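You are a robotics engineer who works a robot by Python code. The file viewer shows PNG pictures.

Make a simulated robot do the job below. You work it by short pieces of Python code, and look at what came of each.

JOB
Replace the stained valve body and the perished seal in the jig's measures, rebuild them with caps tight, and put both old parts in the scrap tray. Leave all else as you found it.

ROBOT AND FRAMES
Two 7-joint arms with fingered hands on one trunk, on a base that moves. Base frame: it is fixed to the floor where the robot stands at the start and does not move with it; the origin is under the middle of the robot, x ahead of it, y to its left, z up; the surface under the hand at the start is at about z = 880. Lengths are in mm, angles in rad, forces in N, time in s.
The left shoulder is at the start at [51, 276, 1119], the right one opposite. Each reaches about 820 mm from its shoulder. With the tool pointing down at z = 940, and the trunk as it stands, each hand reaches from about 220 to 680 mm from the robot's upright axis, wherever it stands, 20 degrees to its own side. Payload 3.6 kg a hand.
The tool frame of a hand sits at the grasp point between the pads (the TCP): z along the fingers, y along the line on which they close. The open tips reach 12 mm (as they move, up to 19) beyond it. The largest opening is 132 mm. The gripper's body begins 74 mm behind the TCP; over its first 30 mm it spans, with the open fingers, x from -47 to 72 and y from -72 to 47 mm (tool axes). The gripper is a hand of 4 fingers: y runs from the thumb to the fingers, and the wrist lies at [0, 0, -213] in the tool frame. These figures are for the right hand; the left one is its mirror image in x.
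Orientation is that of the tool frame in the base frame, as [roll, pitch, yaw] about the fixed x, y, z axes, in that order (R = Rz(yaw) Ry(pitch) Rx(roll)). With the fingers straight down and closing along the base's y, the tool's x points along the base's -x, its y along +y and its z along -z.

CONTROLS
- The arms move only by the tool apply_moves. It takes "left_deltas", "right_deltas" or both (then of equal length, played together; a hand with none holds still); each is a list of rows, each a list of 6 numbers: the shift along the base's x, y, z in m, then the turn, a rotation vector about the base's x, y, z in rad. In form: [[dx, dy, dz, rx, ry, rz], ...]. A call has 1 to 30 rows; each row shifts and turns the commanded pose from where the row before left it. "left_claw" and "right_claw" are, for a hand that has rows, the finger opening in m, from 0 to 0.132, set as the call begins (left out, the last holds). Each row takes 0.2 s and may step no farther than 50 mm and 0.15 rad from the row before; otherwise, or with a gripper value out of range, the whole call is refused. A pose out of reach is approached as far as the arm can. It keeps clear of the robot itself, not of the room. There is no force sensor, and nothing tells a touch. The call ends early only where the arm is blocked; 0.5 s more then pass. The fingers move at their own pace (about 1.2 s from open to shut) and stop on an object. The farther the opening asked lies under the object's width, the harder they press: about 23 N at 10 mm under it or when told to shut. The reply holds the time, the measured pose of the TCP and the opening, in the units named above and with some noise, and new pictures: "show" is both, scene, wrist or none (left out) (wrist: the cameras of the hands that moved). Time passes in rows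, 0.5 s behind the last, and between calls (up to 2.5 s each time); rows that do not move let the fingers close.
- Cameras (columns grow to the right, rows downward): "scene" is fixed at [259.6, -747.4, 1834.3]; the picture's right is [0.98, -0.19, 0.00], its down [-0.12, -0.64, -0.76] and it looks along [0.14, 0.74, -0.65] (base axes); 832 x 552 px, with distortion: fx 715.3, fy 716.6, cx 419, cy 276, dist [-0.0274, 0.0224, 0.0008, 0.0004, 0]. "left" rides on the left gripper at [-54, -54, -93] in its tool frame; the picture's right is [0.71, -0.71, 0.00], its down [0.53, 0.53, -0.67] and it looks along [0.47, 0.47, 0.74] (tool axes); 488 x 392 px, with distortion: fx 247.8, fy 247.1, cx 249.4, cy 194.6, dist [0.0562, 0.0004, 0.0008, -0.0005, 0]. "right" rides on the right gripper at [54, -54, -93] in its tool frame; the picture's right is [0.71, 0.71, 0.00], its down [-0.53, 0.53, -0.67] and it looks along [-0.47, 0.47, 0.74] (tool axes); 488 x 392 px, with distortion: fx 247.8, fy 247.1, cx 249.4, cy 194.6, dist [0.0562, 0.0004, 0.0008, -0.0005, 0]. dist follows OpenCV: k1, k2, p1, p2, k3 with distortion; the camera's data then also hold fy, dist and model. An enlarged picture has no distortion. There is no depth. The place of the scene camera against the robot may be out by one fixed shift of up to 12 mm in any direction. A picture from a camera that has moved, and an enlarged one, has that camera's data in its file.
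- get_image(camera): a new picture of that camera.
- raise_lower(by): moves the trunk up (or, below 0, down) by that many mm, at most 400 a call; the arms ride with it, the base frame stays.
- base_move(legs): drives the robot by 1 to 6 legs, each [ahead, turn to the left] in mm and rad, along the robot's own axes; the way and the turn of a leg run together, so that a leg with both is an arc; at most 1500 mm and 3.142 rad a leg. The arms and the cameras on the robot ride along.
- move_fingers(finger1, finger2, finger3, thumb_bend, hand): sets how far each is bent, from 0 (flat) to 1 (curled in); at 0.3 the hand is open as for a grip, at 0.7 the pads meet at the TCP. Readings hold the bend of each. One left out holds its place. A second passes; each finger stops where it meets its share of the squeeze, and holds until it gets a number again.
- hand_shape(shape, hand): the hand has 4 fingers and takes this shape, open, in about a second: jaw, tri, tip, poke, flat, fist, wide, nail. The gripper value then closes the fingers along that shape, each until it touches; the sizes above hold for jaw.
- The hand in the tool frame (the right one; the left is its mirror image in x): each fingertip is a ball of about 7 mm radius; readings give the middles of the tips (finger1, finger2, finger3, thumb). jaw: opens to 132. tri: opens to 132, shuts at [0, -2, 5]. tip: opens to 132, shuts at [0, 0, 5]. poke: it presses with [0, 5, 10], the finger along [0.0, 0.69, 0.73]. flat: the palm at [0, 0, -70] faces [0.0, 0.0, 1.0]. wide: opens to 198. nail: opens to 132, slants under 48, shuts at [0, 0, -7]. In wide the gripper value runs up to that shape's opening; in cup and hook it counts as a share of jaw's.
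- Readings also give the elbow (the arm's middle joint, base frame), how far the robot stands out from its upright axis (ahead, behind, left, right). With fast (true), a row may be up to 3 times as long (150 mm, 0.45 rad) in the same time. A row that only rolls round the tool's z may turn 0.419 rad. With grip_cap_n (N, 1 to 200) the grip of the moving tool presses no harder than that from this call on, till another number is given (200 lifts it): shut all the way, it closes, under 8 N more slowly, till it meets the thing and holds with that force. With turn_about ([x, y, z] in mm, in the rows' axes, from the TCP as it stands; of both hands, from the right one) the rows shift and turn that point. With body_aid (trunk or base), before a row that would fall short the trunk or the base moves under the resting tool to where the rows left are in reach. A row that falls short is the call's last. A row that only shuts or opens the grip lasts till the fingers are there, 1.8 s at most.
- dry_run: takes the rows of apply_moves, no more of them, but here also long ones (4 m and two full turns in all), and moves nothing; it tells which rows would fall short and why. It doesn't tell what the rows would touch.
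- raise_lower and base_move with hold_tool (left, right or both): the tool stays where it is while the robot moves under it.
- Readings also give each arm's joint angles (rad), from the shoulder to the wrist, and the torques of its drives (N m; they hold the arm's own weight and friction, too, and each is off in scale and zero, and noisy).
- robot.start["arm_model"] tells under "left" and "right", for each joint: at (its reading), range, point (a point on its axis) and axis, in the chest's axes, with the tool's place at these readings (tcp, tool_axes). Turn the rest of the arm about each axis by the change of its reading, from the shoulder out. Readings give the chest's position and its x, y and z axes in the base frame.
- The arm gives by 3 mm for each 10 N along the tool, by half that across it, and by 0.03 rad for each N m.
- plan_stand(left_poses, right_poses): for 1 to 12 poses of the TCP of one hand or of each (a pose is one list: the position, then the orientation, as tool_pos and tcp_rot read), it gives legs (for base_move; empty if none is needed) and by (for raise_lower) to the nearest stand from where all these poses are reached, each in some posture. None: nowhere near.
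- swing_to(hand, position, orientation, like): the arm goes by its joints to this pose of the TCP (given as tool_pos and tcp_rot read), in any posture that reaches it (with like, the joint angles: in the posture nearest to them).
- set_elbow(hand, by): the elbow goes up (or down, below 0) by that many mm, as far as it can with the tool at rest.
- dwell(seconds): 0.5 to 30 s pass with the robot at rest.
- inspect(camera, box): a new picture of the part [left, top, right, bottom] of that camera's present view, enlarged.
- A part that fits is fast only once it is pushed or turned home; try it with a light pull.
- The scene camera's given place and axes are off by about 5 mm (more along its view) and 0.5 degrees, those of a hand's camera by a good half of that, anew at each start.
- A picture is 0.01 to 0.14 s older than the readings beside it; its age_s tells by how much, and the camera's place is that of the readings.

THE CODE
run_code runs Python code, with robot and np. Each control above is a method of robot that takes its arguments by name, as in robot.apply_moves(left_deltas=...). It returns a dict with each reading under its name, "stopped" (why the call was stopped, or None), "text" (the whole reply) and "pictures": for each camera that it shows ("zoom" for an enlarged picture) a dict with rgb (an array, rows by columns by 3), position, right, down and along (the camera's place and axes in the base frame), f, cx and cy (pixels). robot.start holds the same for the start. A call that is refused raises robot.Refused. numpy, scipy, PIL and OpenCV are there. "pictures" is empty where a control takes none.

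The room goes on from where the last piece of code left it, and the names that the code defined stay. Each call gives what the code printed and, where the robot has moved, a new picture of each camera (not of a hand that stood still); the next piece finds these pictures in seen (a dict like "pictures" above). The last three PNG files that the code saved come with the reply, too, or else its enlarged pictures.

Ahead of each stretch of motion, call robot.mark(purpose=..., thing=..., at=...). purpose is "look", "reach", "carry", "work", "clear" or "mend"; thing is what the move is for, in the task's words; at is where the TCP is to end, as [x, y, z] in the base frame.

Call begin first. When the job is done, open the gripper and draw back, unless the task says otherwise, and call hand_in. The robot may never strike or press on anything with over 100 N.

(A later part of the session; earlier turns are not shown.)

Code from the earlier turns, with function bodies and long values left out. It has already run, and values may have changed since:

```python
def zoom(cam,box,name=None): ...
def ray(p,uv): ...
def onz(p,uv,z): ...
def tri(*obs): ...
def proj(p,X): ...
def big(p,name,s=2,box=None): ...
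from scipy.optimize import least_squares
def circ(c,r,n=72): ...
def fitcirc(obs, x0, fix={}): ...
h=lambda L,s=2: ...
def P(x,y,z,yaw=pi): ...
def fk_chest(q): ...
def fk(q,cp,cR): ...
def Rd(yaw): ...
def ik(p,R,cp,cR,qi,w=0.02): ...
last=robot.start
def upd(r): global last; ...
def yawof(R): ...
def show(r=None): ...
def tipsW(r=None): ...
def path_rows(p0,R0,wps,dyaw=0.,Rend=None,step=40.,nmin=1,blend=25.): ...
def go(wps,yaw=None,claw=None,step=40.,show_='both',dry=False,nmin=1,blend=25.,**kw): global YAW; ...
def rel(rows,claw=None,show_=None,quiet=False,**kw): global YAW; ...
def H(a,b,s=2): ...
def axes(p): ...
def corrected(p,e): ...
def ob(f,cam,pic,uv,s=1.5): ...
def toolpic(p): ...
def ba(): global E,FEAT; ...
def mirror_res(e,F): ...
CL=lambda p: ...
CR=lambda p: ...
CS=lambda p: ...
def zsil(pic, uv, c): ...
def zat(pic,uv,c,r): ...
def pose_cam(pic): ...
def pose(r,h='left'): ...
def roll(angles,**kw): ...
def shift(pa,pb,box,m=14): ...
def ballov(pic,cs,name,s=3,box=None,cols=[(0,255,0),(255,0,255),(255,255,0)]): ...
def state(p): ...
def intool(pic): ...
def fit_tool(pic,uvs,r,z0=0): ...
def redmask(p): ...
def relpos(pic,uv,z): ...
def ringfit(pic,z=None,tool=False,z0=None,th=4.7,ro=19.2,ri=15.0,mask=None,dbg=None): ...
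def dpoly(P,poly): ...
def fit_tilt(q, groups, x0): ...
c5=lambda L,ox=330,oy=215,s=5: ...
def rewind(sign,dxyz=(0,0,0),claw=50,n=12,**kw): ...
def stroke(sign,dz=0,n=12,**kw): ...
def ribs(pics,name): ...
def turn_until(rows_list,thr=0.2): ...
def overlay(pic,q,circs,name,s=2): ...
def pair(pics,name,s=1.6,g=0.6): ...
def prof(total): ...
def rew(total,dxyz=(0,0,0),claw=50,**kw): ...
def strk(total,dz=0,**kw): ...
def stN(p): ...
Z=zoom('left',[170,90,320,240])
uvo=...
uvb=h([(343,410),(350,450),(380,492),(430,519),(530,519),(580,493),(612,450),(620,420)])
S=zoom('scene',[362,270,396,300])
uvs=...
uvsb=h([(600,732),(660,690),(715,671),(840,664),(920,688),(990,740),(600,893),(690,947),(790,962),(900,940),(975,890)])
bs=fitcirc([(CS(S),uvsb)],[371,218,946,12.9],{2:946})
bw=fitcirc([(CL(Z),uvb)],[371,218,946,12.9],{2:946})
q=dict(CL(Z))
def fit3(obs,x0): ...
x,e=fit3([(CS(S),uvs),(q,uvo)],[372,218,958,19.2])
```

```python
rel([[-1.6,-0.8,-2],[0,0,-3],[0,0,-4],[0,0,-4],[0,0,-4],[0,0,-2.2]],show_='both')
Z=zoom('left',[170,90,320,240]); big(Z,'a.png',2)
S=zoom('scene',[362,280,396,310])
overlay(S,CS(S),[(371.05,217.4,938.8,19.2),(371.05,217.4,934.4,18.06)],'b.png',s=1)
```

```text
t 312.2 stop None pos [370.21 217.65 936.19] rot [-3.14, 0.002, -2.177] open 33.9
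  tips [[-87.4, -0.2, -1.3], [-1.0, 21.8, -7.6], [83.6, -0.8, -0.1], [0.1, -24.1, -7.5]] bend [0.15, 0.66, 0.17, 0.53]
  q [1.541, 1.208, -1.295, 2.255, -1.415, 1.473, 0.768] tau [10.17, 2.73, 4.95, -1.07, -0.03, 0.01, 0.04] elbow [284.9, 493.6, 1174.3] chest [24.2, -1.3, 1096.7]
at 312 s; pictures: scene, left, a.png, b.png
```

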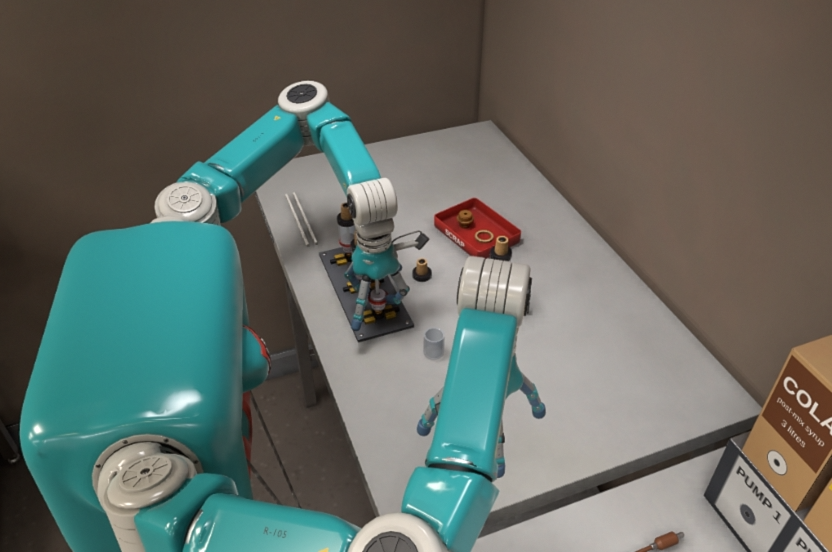

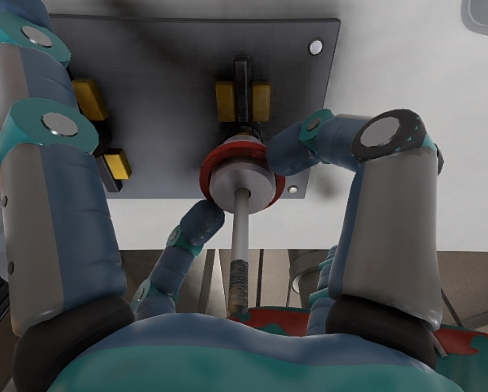

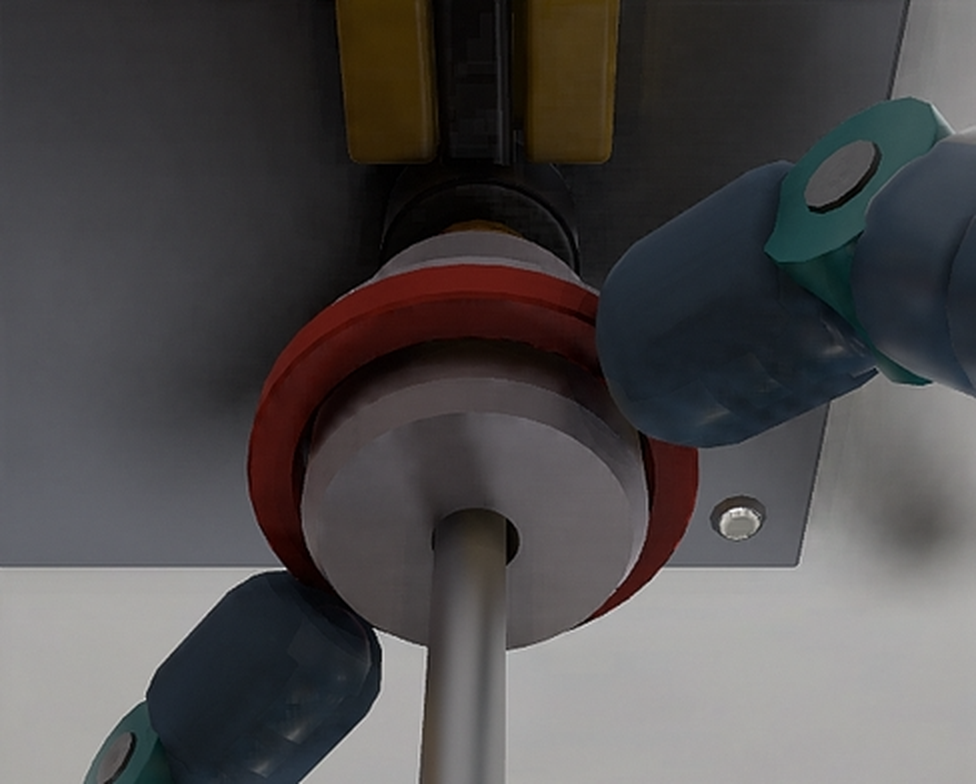

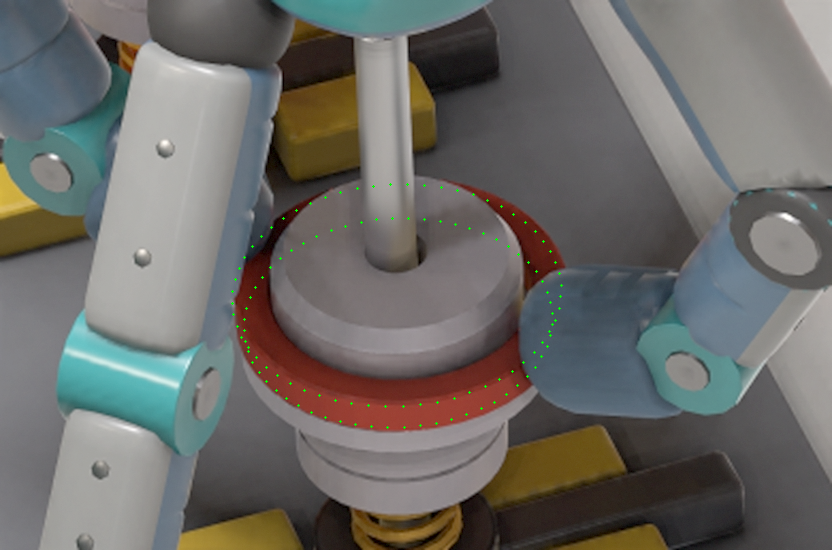

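```python
robot.mark(purpose='clear',thing='new seal on the near measure',at=[370.5,217.6,1020])
rel([[0,0,-0.8],[0,0,0]],claw=48,show_='wrist')
Z=zoom('left',[170,90,320,240]); big(Z,'a.png',2)
S=zoom('scene',[362,280,396,310])
overlay(S,CS(S),[(371.05,217.4,938.8,19.2),(371.05,217.4,934.4,18.06)],'b.png',s=1)
```

```text
t 313.7 stop None pos [369.83 217.32 934.72] rot [-3.14, 0.003, -2.177] open 48.5
  tips [[-93.8, 0.8, -7.2], [-0.3, 30.7, -7.0], [95.5, 0.1, -9.3], [-0.2, -30.8, -7.6]] bend [0.08, 0.59, 0.06, 0.47]
  q [1.539, 1.208, -1.297, 2.257, -1.417, 1.471, 0.77] tau [10.17, 2.69, 5.13, -1.48, -0.14, 0.05, -0.02] elbow [285.7, 493.9, 1171.8] chest [24.1, -1.3, 1096.7]
at 314 s; pictures: scene, left, a.png, b.png
```

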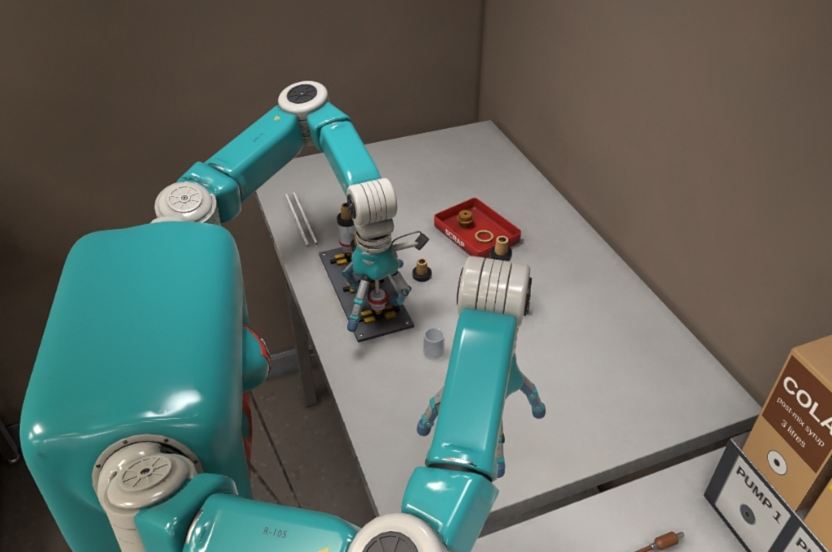

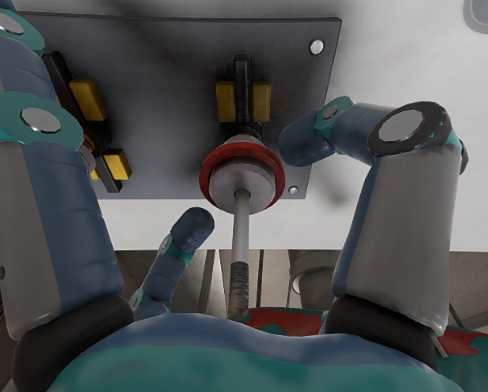

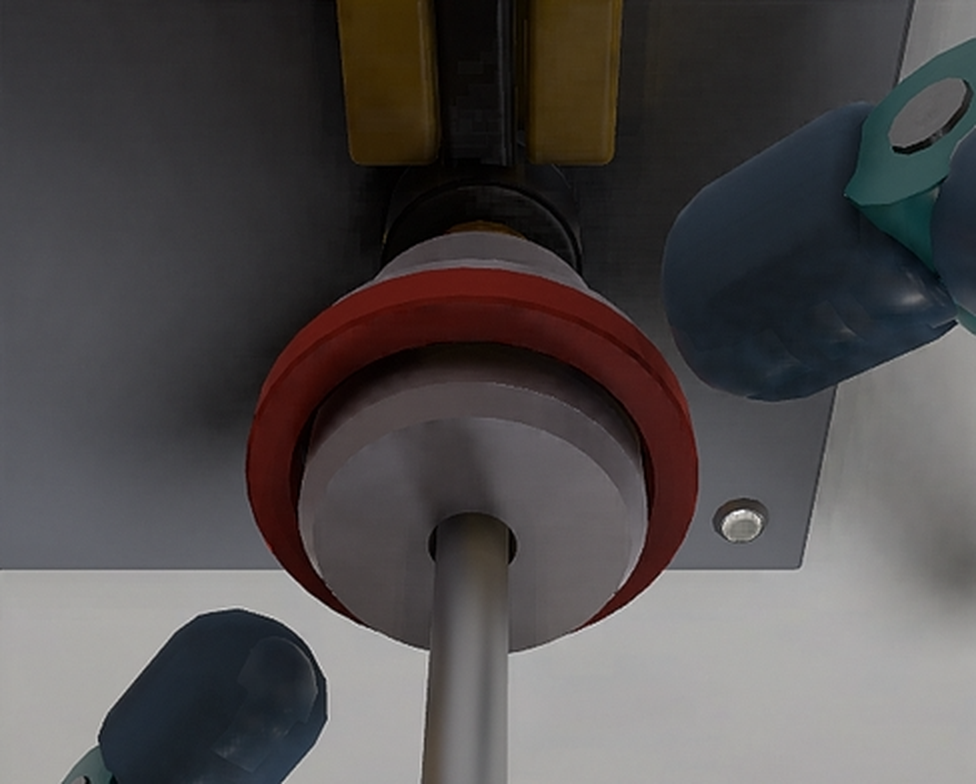

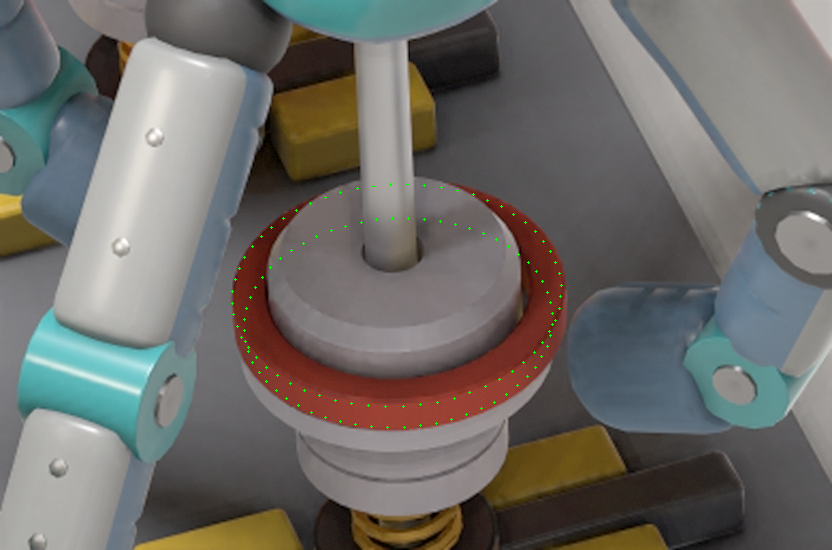

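```python
robot.mark(purpose='reach',thing='chamber of the near measure',at=[454.8,114.8,913.5])
go([[370.3,217.5,1030],[454.8,114.8,1030],[454.8,114.8,1010]],blend=22,show_=None)
upd(robot.hand_shape(shape='jaw',hand='left')); show()
go([[454.8,114.8,948]],claw=52,step=12)
Z=zoom('left',[170,60,320,210]); big(Z,'a.png',2)
zoom('scene',[340,245,470,380],'b.png');
```

```text
t 315.6 stop None pos [ 454.5  114.8 1010.4] rot [-3.141, 0.003, -2.177] open 48.8
  tips [[-91.2, 0.2, -5.6], [-0.3, 30.7, -7.0], [95.5, 0.1, -9.3], [-0.2, -30.8, -7.6]] bend [0.09, 0.59, 0.06, 0.47]
  q [1.759, 0.829, -1.276, 1.735, -1.299, 1.621, 0.688] tau [13.18, 3.3, 5.86, -1.41, -0.3, -0.11, 0.02] elbow [347.8, 383.7, 1202.8] chest [24.2, -1.5, 1096.3]
t 316.5 stop None pos [ 454.5  115.3 1010.1] rot [-3.14, 0.003, -2.177] open 130.1
  tips [[-73.5, 0.0, 5.2], [0.4, 70.9, 5.8], [73.2, -0.4, 4.3], [0.6, -71.7, 6.2]] bend [0.29, 0.31, 0.29, 0.31]
  q [1.758, 0.831, -1.276, 1.738, -1.3, 1.62, 0.688] tau [13.12, 3.56, 5.77, -1.54, -0.18, -0.05, -0.05] elbow [346.5, 384.8, 1204.6] chest [24.3, -1.3, 1096.3]
t 318.2 stop None pos [454.37 114.73 947.77] rot [3.134, -0.001, -2.176] open 56.1
  tips [[-31.4, -0.4, 4.6], [0.4, 29.6, 4.4], [31.6, 0.0, 4.3], [0.4, -36.5, 5.2]] bend [0.56, 0.56, 0.56, 0.51]
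  q [1.658, 0.805, -1.332, 1.778, -1.4, 1.531, 0.71] tau [13.69, 3.45, 6.06, -1.34, -0.24, -0.01, 0.0] elbow [351.6, 384.2, 1171.4] chest [24.3, -1.3, 1096.3]
at 318 s; pictures: scene, left, a.png, b.png
```

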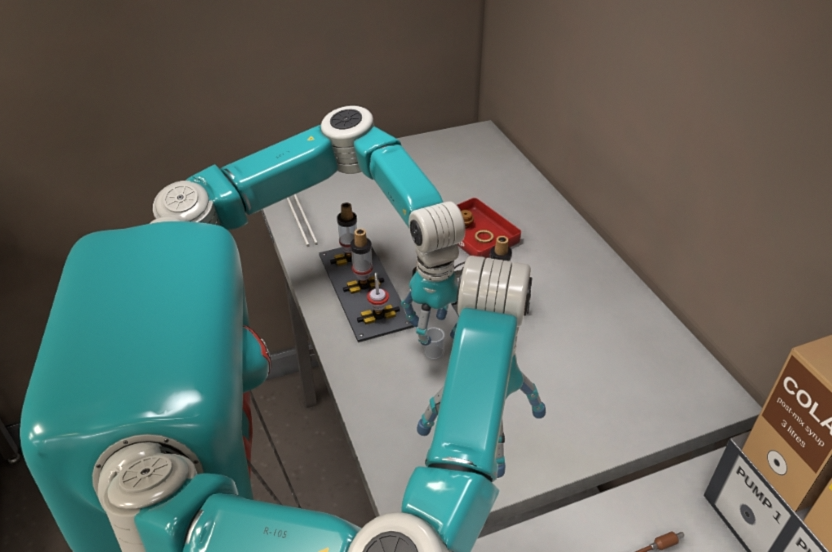

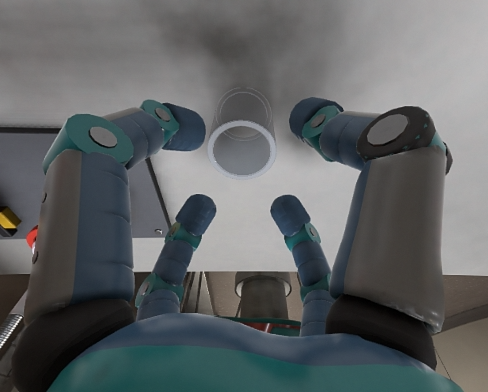

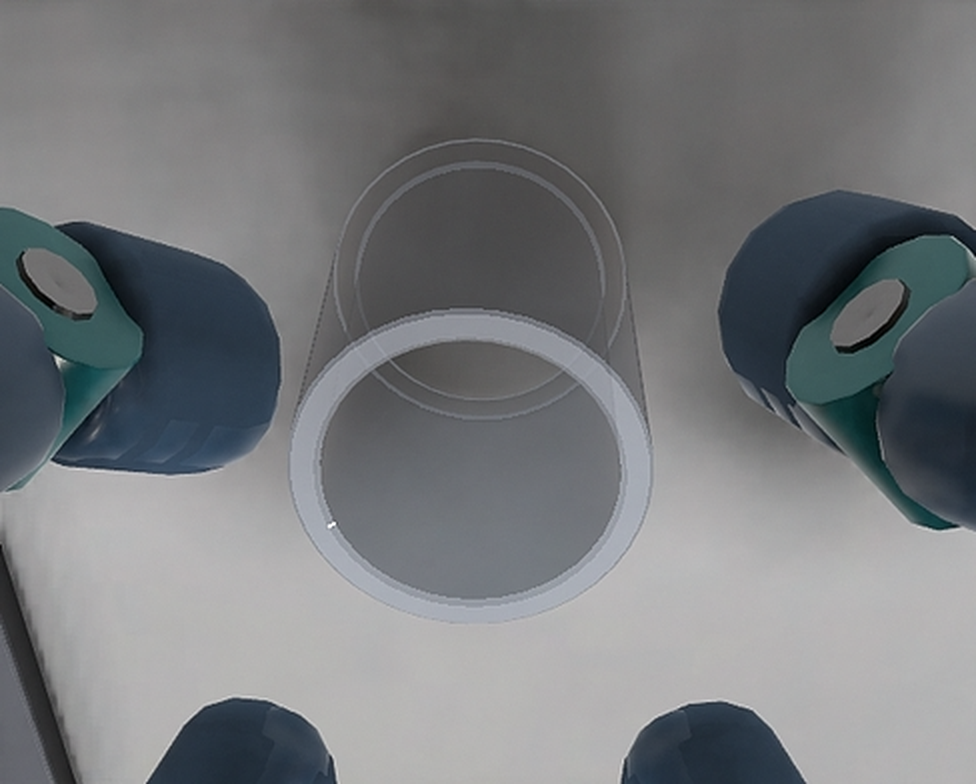

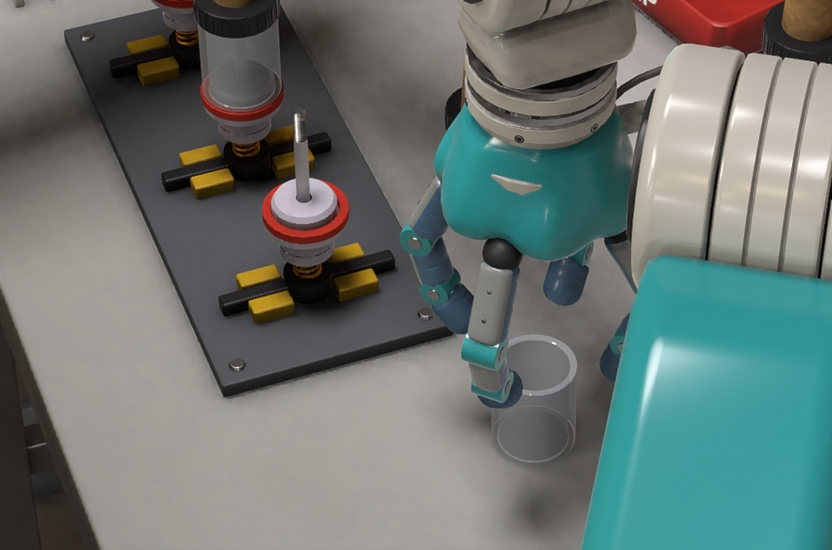

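```python
uv=h([(472,308),(400,320),(335,360),(298,415),(289,468),(305,530),(355,587),(415,616),(472,623),(540,611),(605,570),(643,515),(653,460),(640,405),(600,355),(540,319)])
ct,e=fit_tool(Z,uv,18.4,23); p,R=pose(last); w=p+R@ct[:3]; print(ct,e,w, fitcirc([(CL(Z),uv)],[455,115,925,18.4],{2:925}))
go([[w[0]+0.3,w[1],913.3]],step=14,show_='wrist')
Z=zoom('left',[150,90,330,270]); big(Z,'a.png',2)
```

```text
[-0.87  0.1  24.21 18.4 ] 0.17 [454.58 115.58 923.56] (array([454.45, 115.5 , 925.  ,  18.26]), 0.19)
t 319.2 stop None pos [455.09 115.6  914.13] rot [-3.14, 0.001, -2.175] open 52.0
  tips [[-32.5, -0.3, 4.7], [-0.9, 31.6, 4.8], [32.5, -0.4, 4.7], [0.0, -33.6, 4.8]] bend [0.54, 0.54, 0.54, 0.54]
  q [1.614, 0.794, -1.382, 1.794, -1.461, 1.464, 0.721] tau [13.27, 3.28, 5.71, -0.4, -0.21, -0.08, -0.02] elbow [356.4, 386.2, 1152.9] chest [24.4, -1.3, 1096.8]
at 319 s; pictures: scene, left, a.png
```

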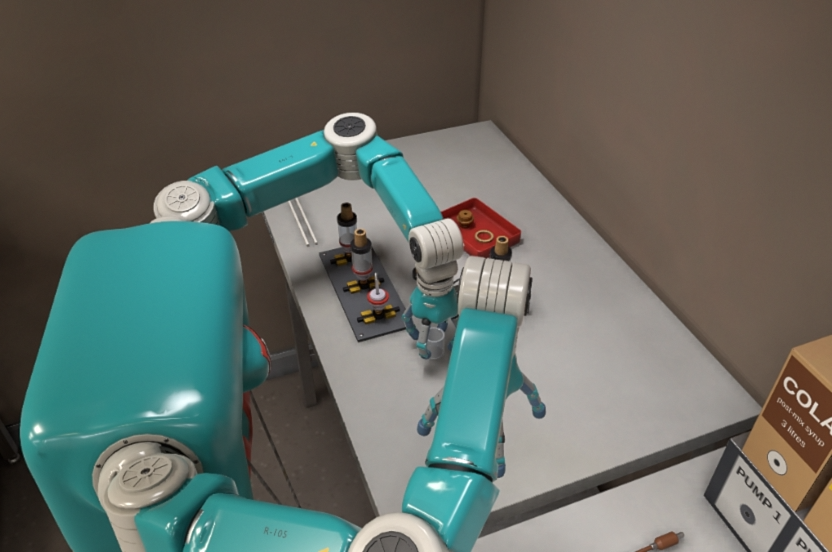

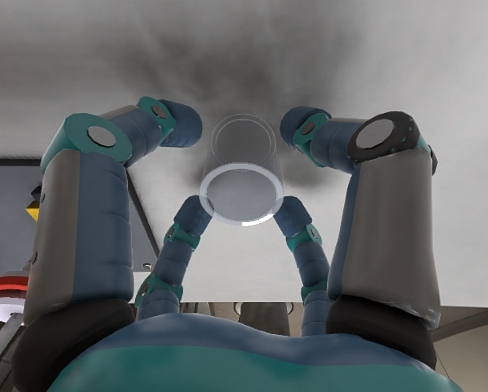

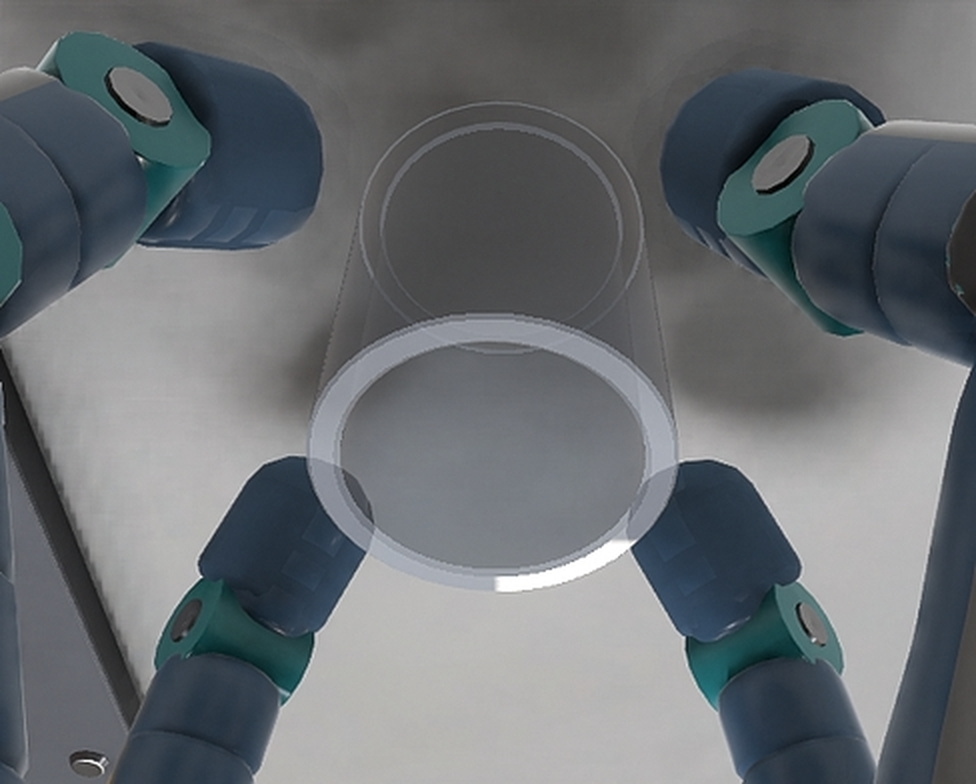

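```python
rel([[0,0,0]]*3,claw=0,grip_cap_n=6,show_=None)
robot.mark(purpose='carry',thing='chamber, onto the near measure',at=[370.8,217.6,971.5])
go([[455,115.5,1058],[370.8,217.6,1058],[370.8,217.6,988]],blend=20,step=34)
Z=zoom('left',[150,70,330,250]); big(Z,'a.png',2)
S=zoom('scene',[356,262,402,308]); big(S,'b.png',2)
```

```text
t 320.9 stop None pos [454.  115.4 915.3] rot [-3.14, 0.001, -2.175] open 33.8
  tips [[-22.6, -0.4, 5.3], [0.7, 21.2, 4.7], [23.1, 1.0, 4.5], [-0.1, -25.2, 5.6]] bend [0.6, 0.61, 0.6, 0.59]
  q [1.616, 0.794, -1.382, 1.794, -1.461, 1.464, 0.721] tau [13.39, 2.86, 6.04, -1.06, -0.19, -0.04, -0.02] elbow [356.4, 386.2, 1152.9] chest [24.3, -1.3, 1096.8]
t 323.8 stop None pos [372.24 216.2  986.69] rot [-3.14, 0.001, -2.175] open 33.9
  tips [[-22.6, -0.4, 5.3], [0.7, 21.2, 4.7], [23.1, 1.0, 4.5], [-0.1, -25.2, 5.6]] bend [0.6, 0.61, 0.6, 0.59]
  q [1.628, 1.229, -1.225, 2.211, -1.283, 1.557, 0.74] tau [10.48, 2.54, 5.42, -1.91, -0.15, 0.02, 0.0] elbow [277.8, 493.7, 1197.7] chest [25.2, 0.5, 1098.4]
at 324 s; pictures: scene, left, a.png, b.png
```

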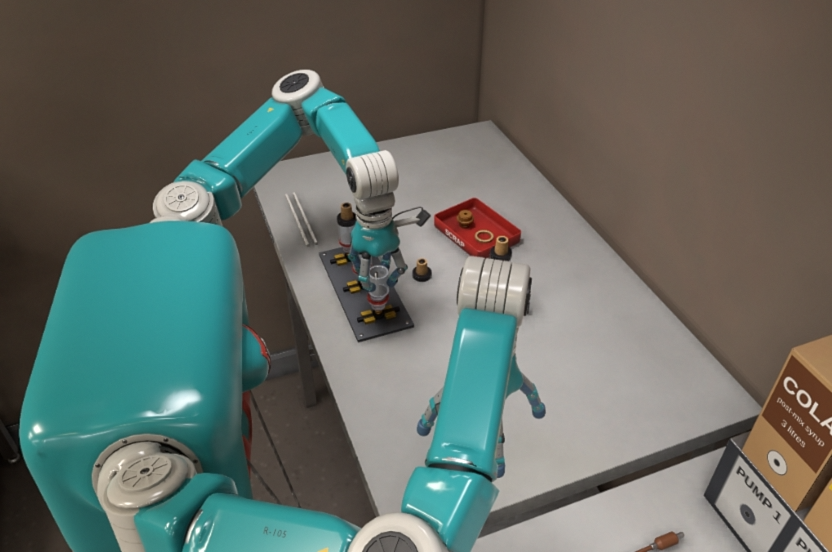

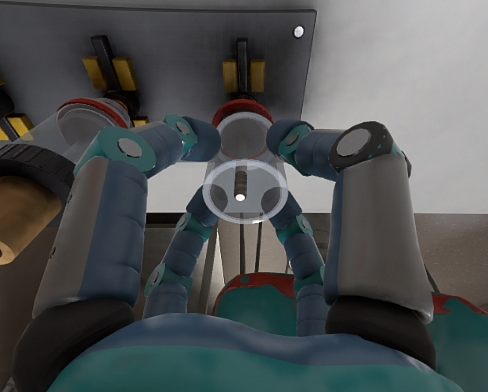

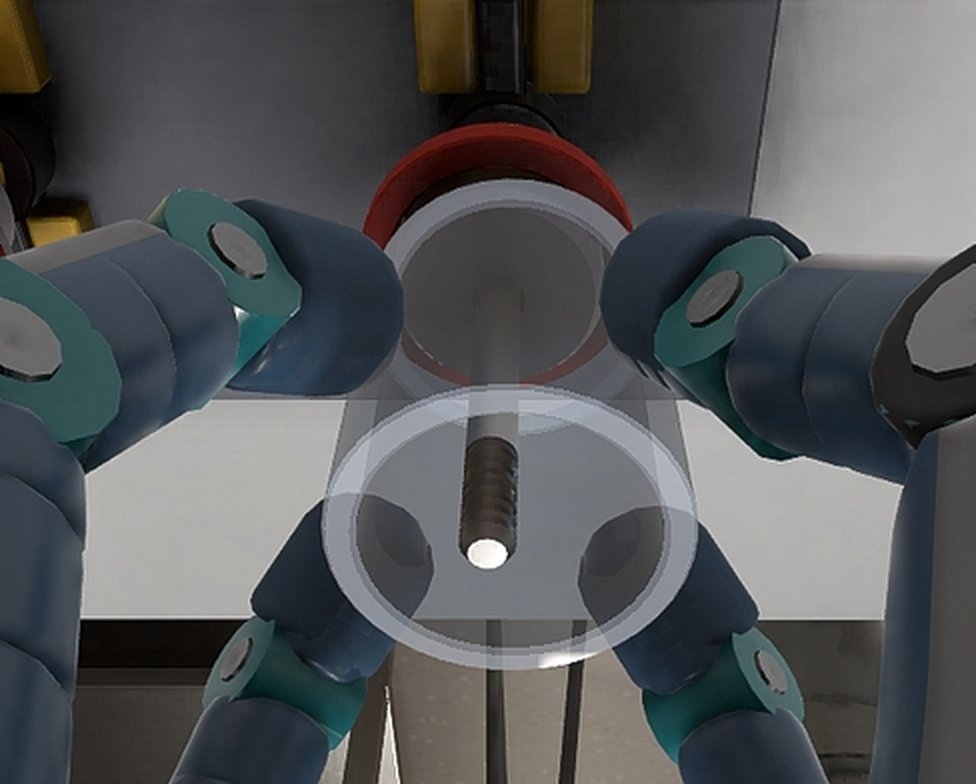

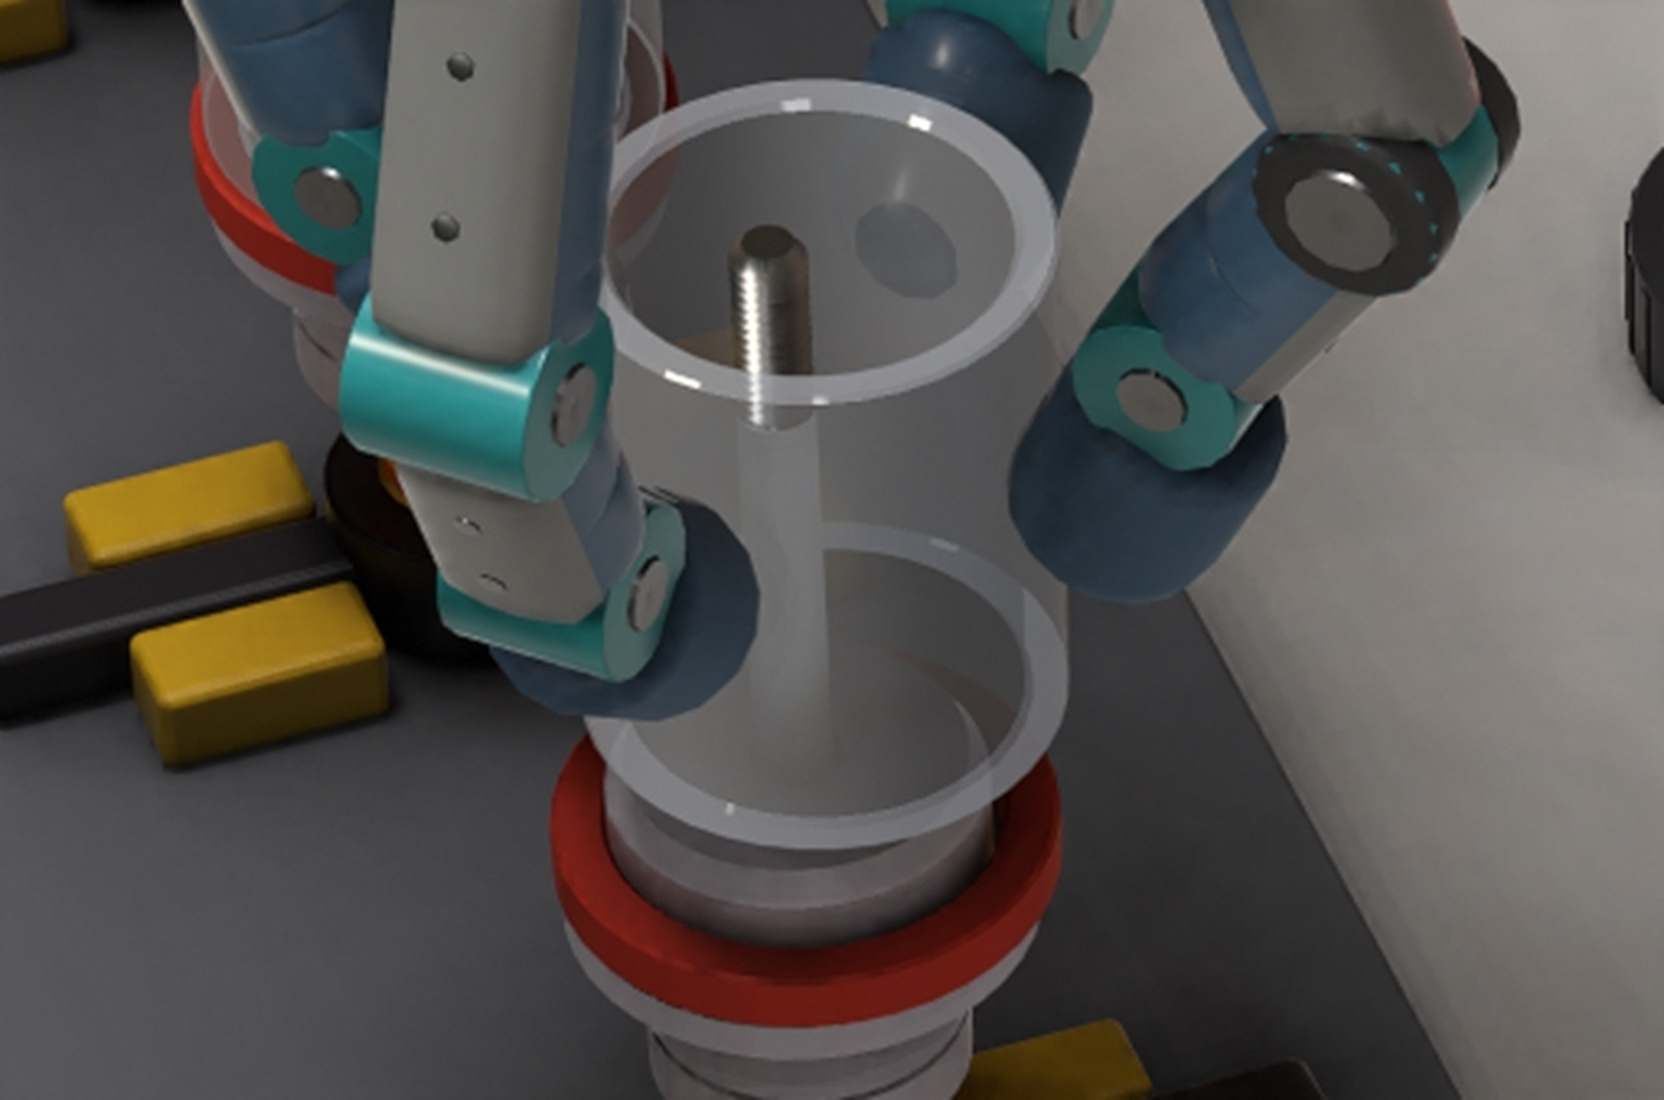

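```python
rel([[-2.3,1.3,-1.5],[0,0,-2.5],[0,0,-3],[0,0,-3],[0,0,-3],[0,0,-2.0]],show_='both')
Z=zoom('left',[150,70,330,250]); big(Z,'a.png',2)
S=zoom('scene',[356,262,402,308]); big(S,'b.png',1.4)
```

```text
t 325.5 stop None pos [370.49 218.9  972.47] rot [-3.138, 0.003, -2.175] open 34.6
  tips [[-22.3, 0.7, 4.6], [0.7, 21.2, 4.7], [23.1, 1.0, 4.5], [-0.1, -25.2, 5.6]] bend [0.61, 0.61, 0.6, 0.59]
  q [1.597, 1.23, -1.239, 2.234, -1.319, 1.532, 0.747] tau [8.99, 2.45, 4.04, -1.43, -0.29, -0.02, 0.06] elbow [279.6, 493.6, 1187.6] chest [25.0, 0.5, 1098.4]
at 326 s; pictures: scene, left, a.png, b.png
```

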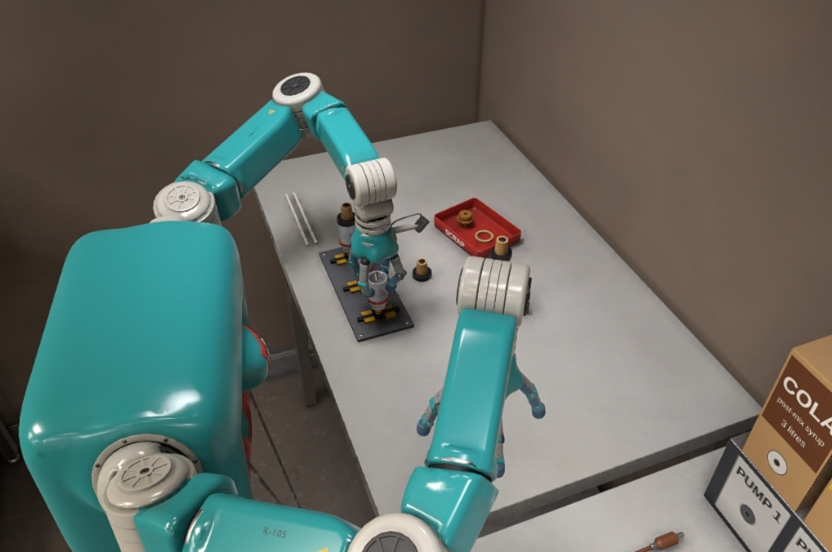

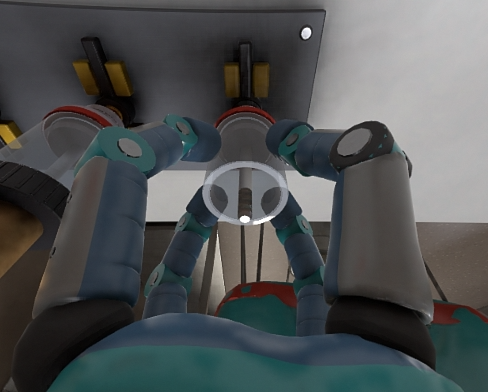

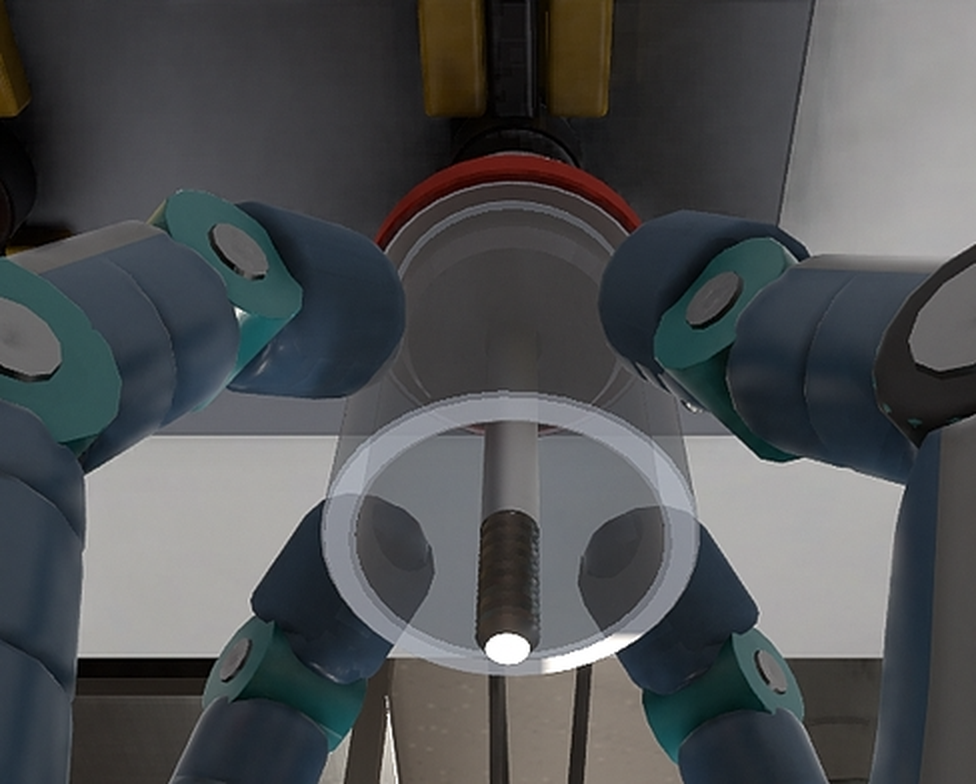

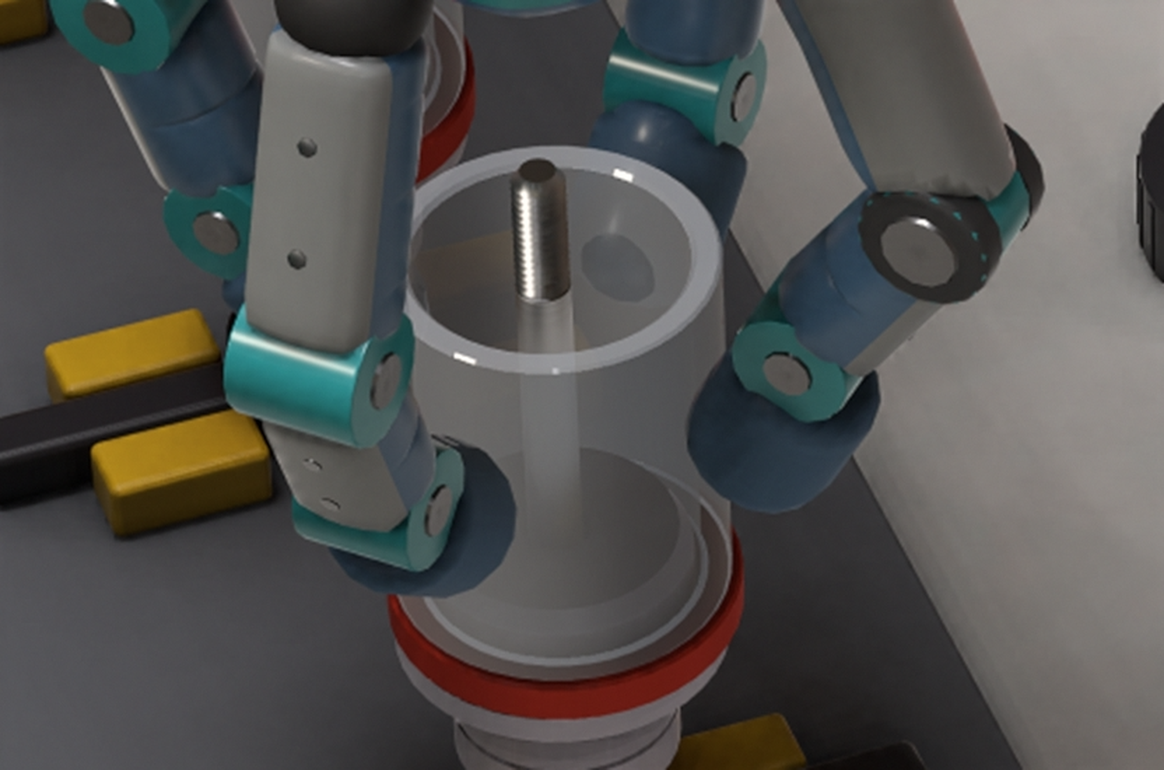

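```python
robot.mark(purpose='clear',thing='chamber of the near measure',at=[370.5,218,1030])
rel([[0,0,0]],claw=50,quiet=True)
robot.mark(purpose='reach',thing='cap of the near measure',at=[474.5,324.6,893.3])
go([[370.6,218.2,1042],[474.5,324.6,1042],[474.5,324.6,925]],yaw=5.15,blend=36,step=34)
Z=zoom('left',[170,60,320,210]); big(Z,'a.png',2)
S=zoom('scene',[340,245,420,330],'b.png')
```

```text
t 329.5 stop None pos [473.99 324.92 923.8 ] rot [-3.14, -0.001, -1.131] open 48.9
  tips [[-31.6, -0.1, 6.0], [0.2, 31.6, 5.5], [32.2, 0.8, 4.7], [-0.3, -31.1, 4.6]] bend [0.55, 0.55, 0.55, 0.55]
  q [1.485, 1.312, -1.377, 1.838, -1.417, 1.445, 1.272] tau [11.03, 4.18, 5.83, -1.28, -0.08, 0.12, -0.03] elbow [258.6, 514.1, 1171.1] chest [24.9, -0.3, 1100.1]
at 329 s; pictures: scene, left, a.png, b.png
```

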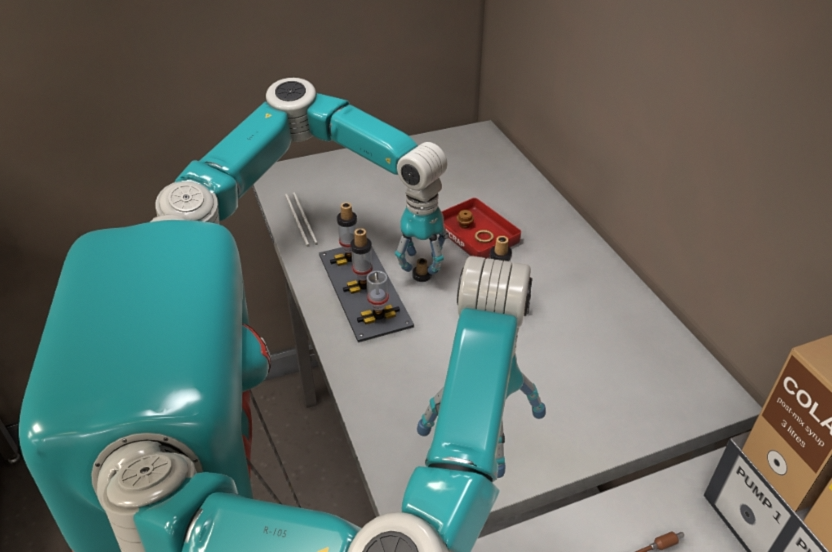

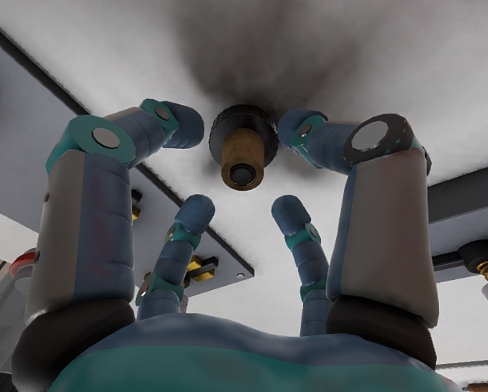

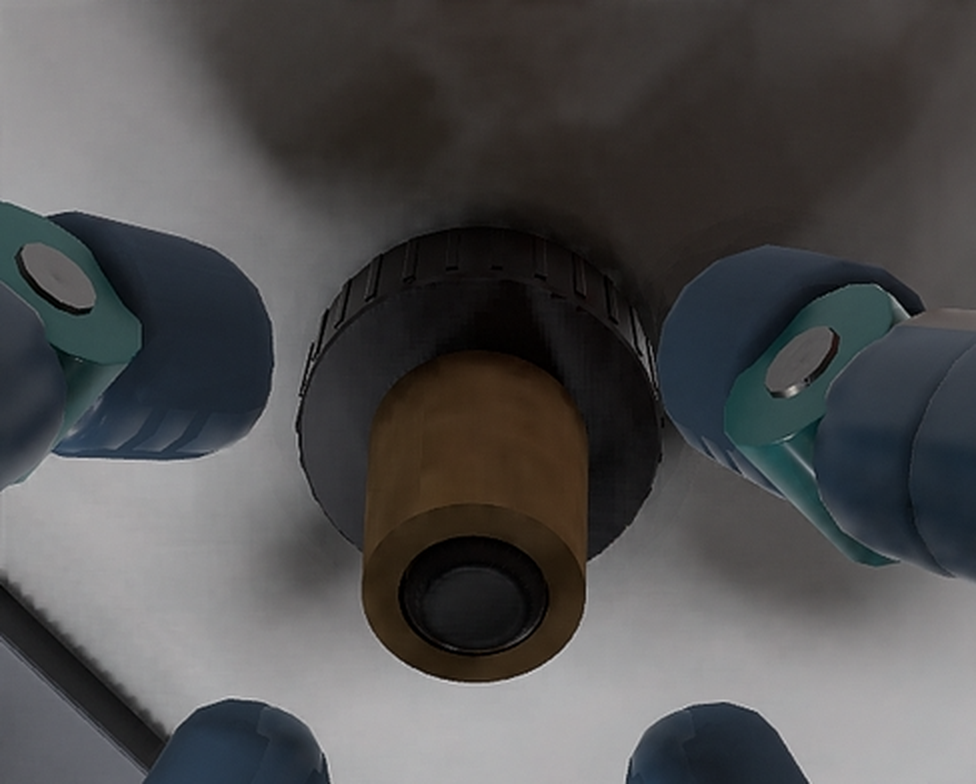

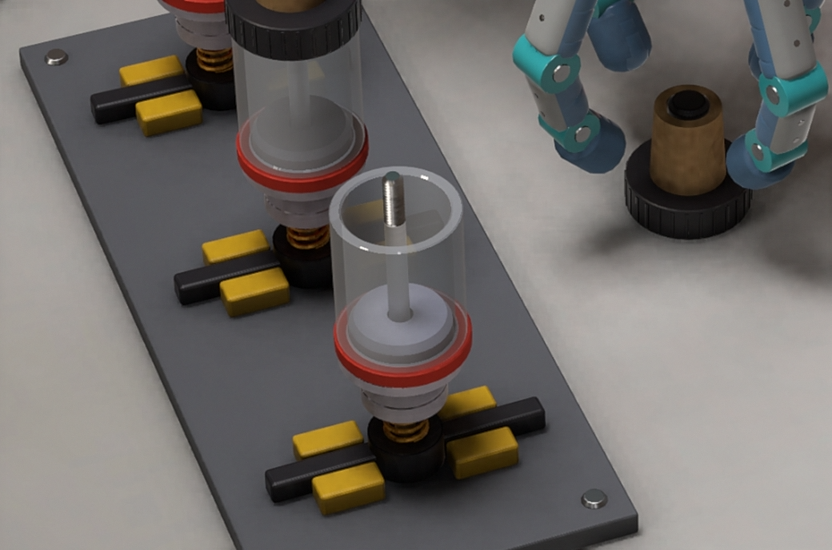

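```python
uv=h([(480,277),(410,288),(350,322),(310,375),(298,430),(310,485),(335,525),(360,550),(550,288),(610,322),(650,375),(662,430),(650,485),(620,535),(592,558)])
ct,e=fit_tool(Z,uv,19.3,32); p,R=pose(last); w=p+R@ct[:3]; print(ct,e,w, fitcirc([(CL(Z),uv)],[474,324,892,19.3],{2:892}))
print(onz(CS(S),(688,173),892))
go([[w[0],w[1],893.0]],step=12,show_='wrist')
Z=zoom('left',[150,90,330,270]); big(Z,'a.png',2)
```

```text
[ 0.84  0.69 33.26 19.3 ] 0.16 [473.77 323.82 890.53] (array([474.21, 325.06, 892.  ,  18.98]), 0.15)
[473.76 323.3  892.  ]
t 330.5 stop None pos [472.75 324.37 893.82] rot [-3.14, -0.001, -1.134] open 48.9
  tips [[-31.6, -0.1, 6.0], [0.2, 31.6, 5.5], [32.2, 0.8, 4.7], [-0.3, -31.1, 4.6]] bend [0.55, 0.55, 0.55, 0.55]
  q [1.431, 1.293, -1.396, 1.845, -1.468, 1.389, 1.283] tau [11.03, 3.67, 6.16, -1.43, -0.13, 0.02, -0.04] elbow [260.4, 517.7, 1156.1] chest [24.7, -0.3, 1100.1]
at 331 s; pictures: scene, left, a.png
```

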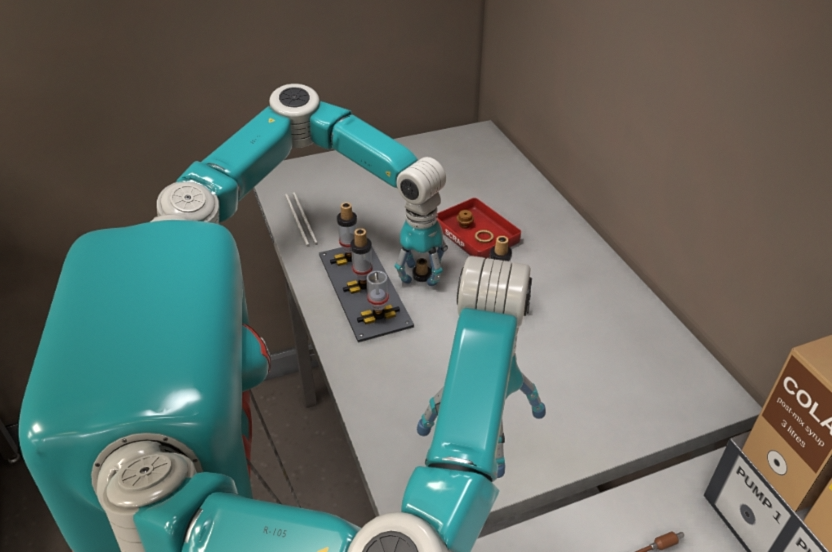

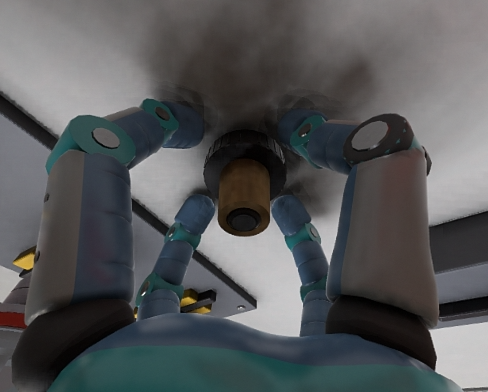

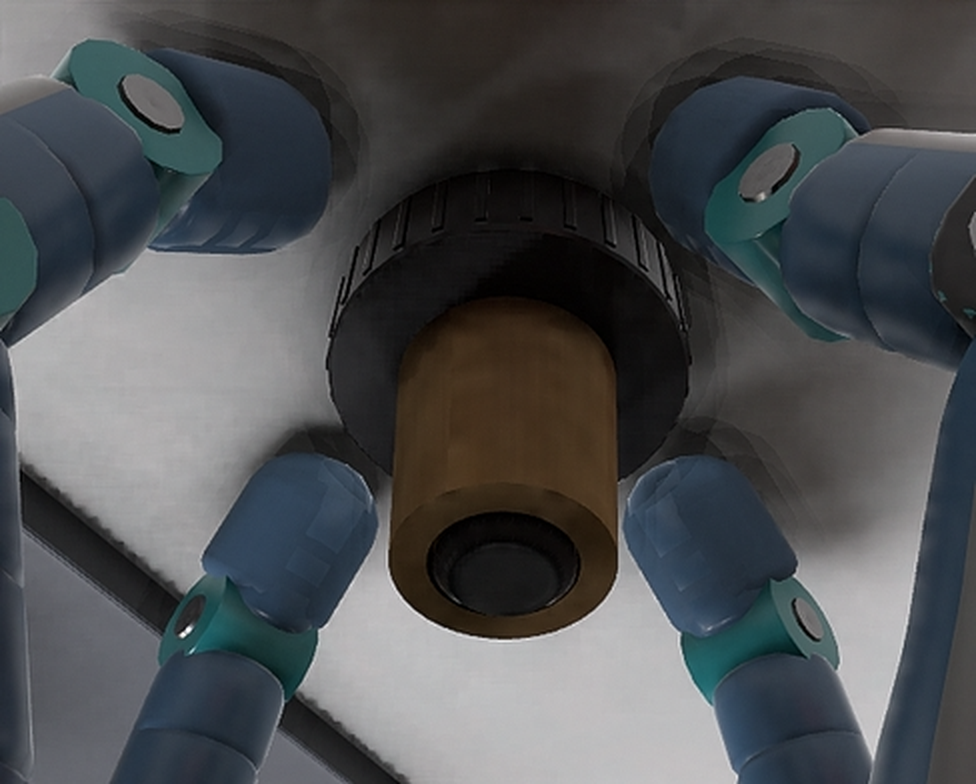

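```python
rel([[1.4,-0.5,-0.9],[0,0,0],[0,0,0],[0,0,0]],claw=0,grip_cap_n=7,show_='wrist')
robot.mark(purpose='carry',thing='cap, onto the near measure',at=[371.2,217.8,1000])
rel([[0,0,3],[0,0,6],[0,0,10]],show_='both')
Z=zoom('left',[150,90,330,270]); big(Z,'a.png',2)
S=zoom('scene',[395,230,455,290],'b.png')
```

```text
t 331.8 stop None pos [474.83 323.87 892.47] rot [-3.14, -0.001, -1.134] open 34.8
  tips [[-22.7, -0.2, 5.2], [-0.6, 24.2, 5.6], [24.3, -0.3, 5.1], [0.0, -24.0, 4.5]] bend [0.6, 0.6, 0.6, 0.59]
  q [1.429, 1.288, -1.398, 1.838, -1.47, 1.388, 1.283] tau [10.2, 3.98, 6.05, -1.4, -0.25, -0.09, 0.06] elbow [262.6, 517.3, 1159.0] chest [24.7, -0.3, 1100.1]
t 332.8 stop None pos [473.51 322.99 912.46] rot [-3.14, -0.001, -1.134] open 34.8
  tips [[-22.7, -0.2, 5.2], [-0.6, 24.2, 5.6], [24.3, -0.3, 5.1], [0.0, -24.0, 4.5]] bend [0.6, 0.6, 0.6, 0.59]
  q [1.459, 1.3, -1.377, 1.84, -1.442, 1.426, 1.279] tau [11.81, 4.43, 5.44, -1.33, -0.15, 0.05, -0.01] elbow [262.8, 517.1, 1163.9] chest [24.7, -0.3, 1100.1]
at 333 s; pictures: scene, left, a.png, b.png
```

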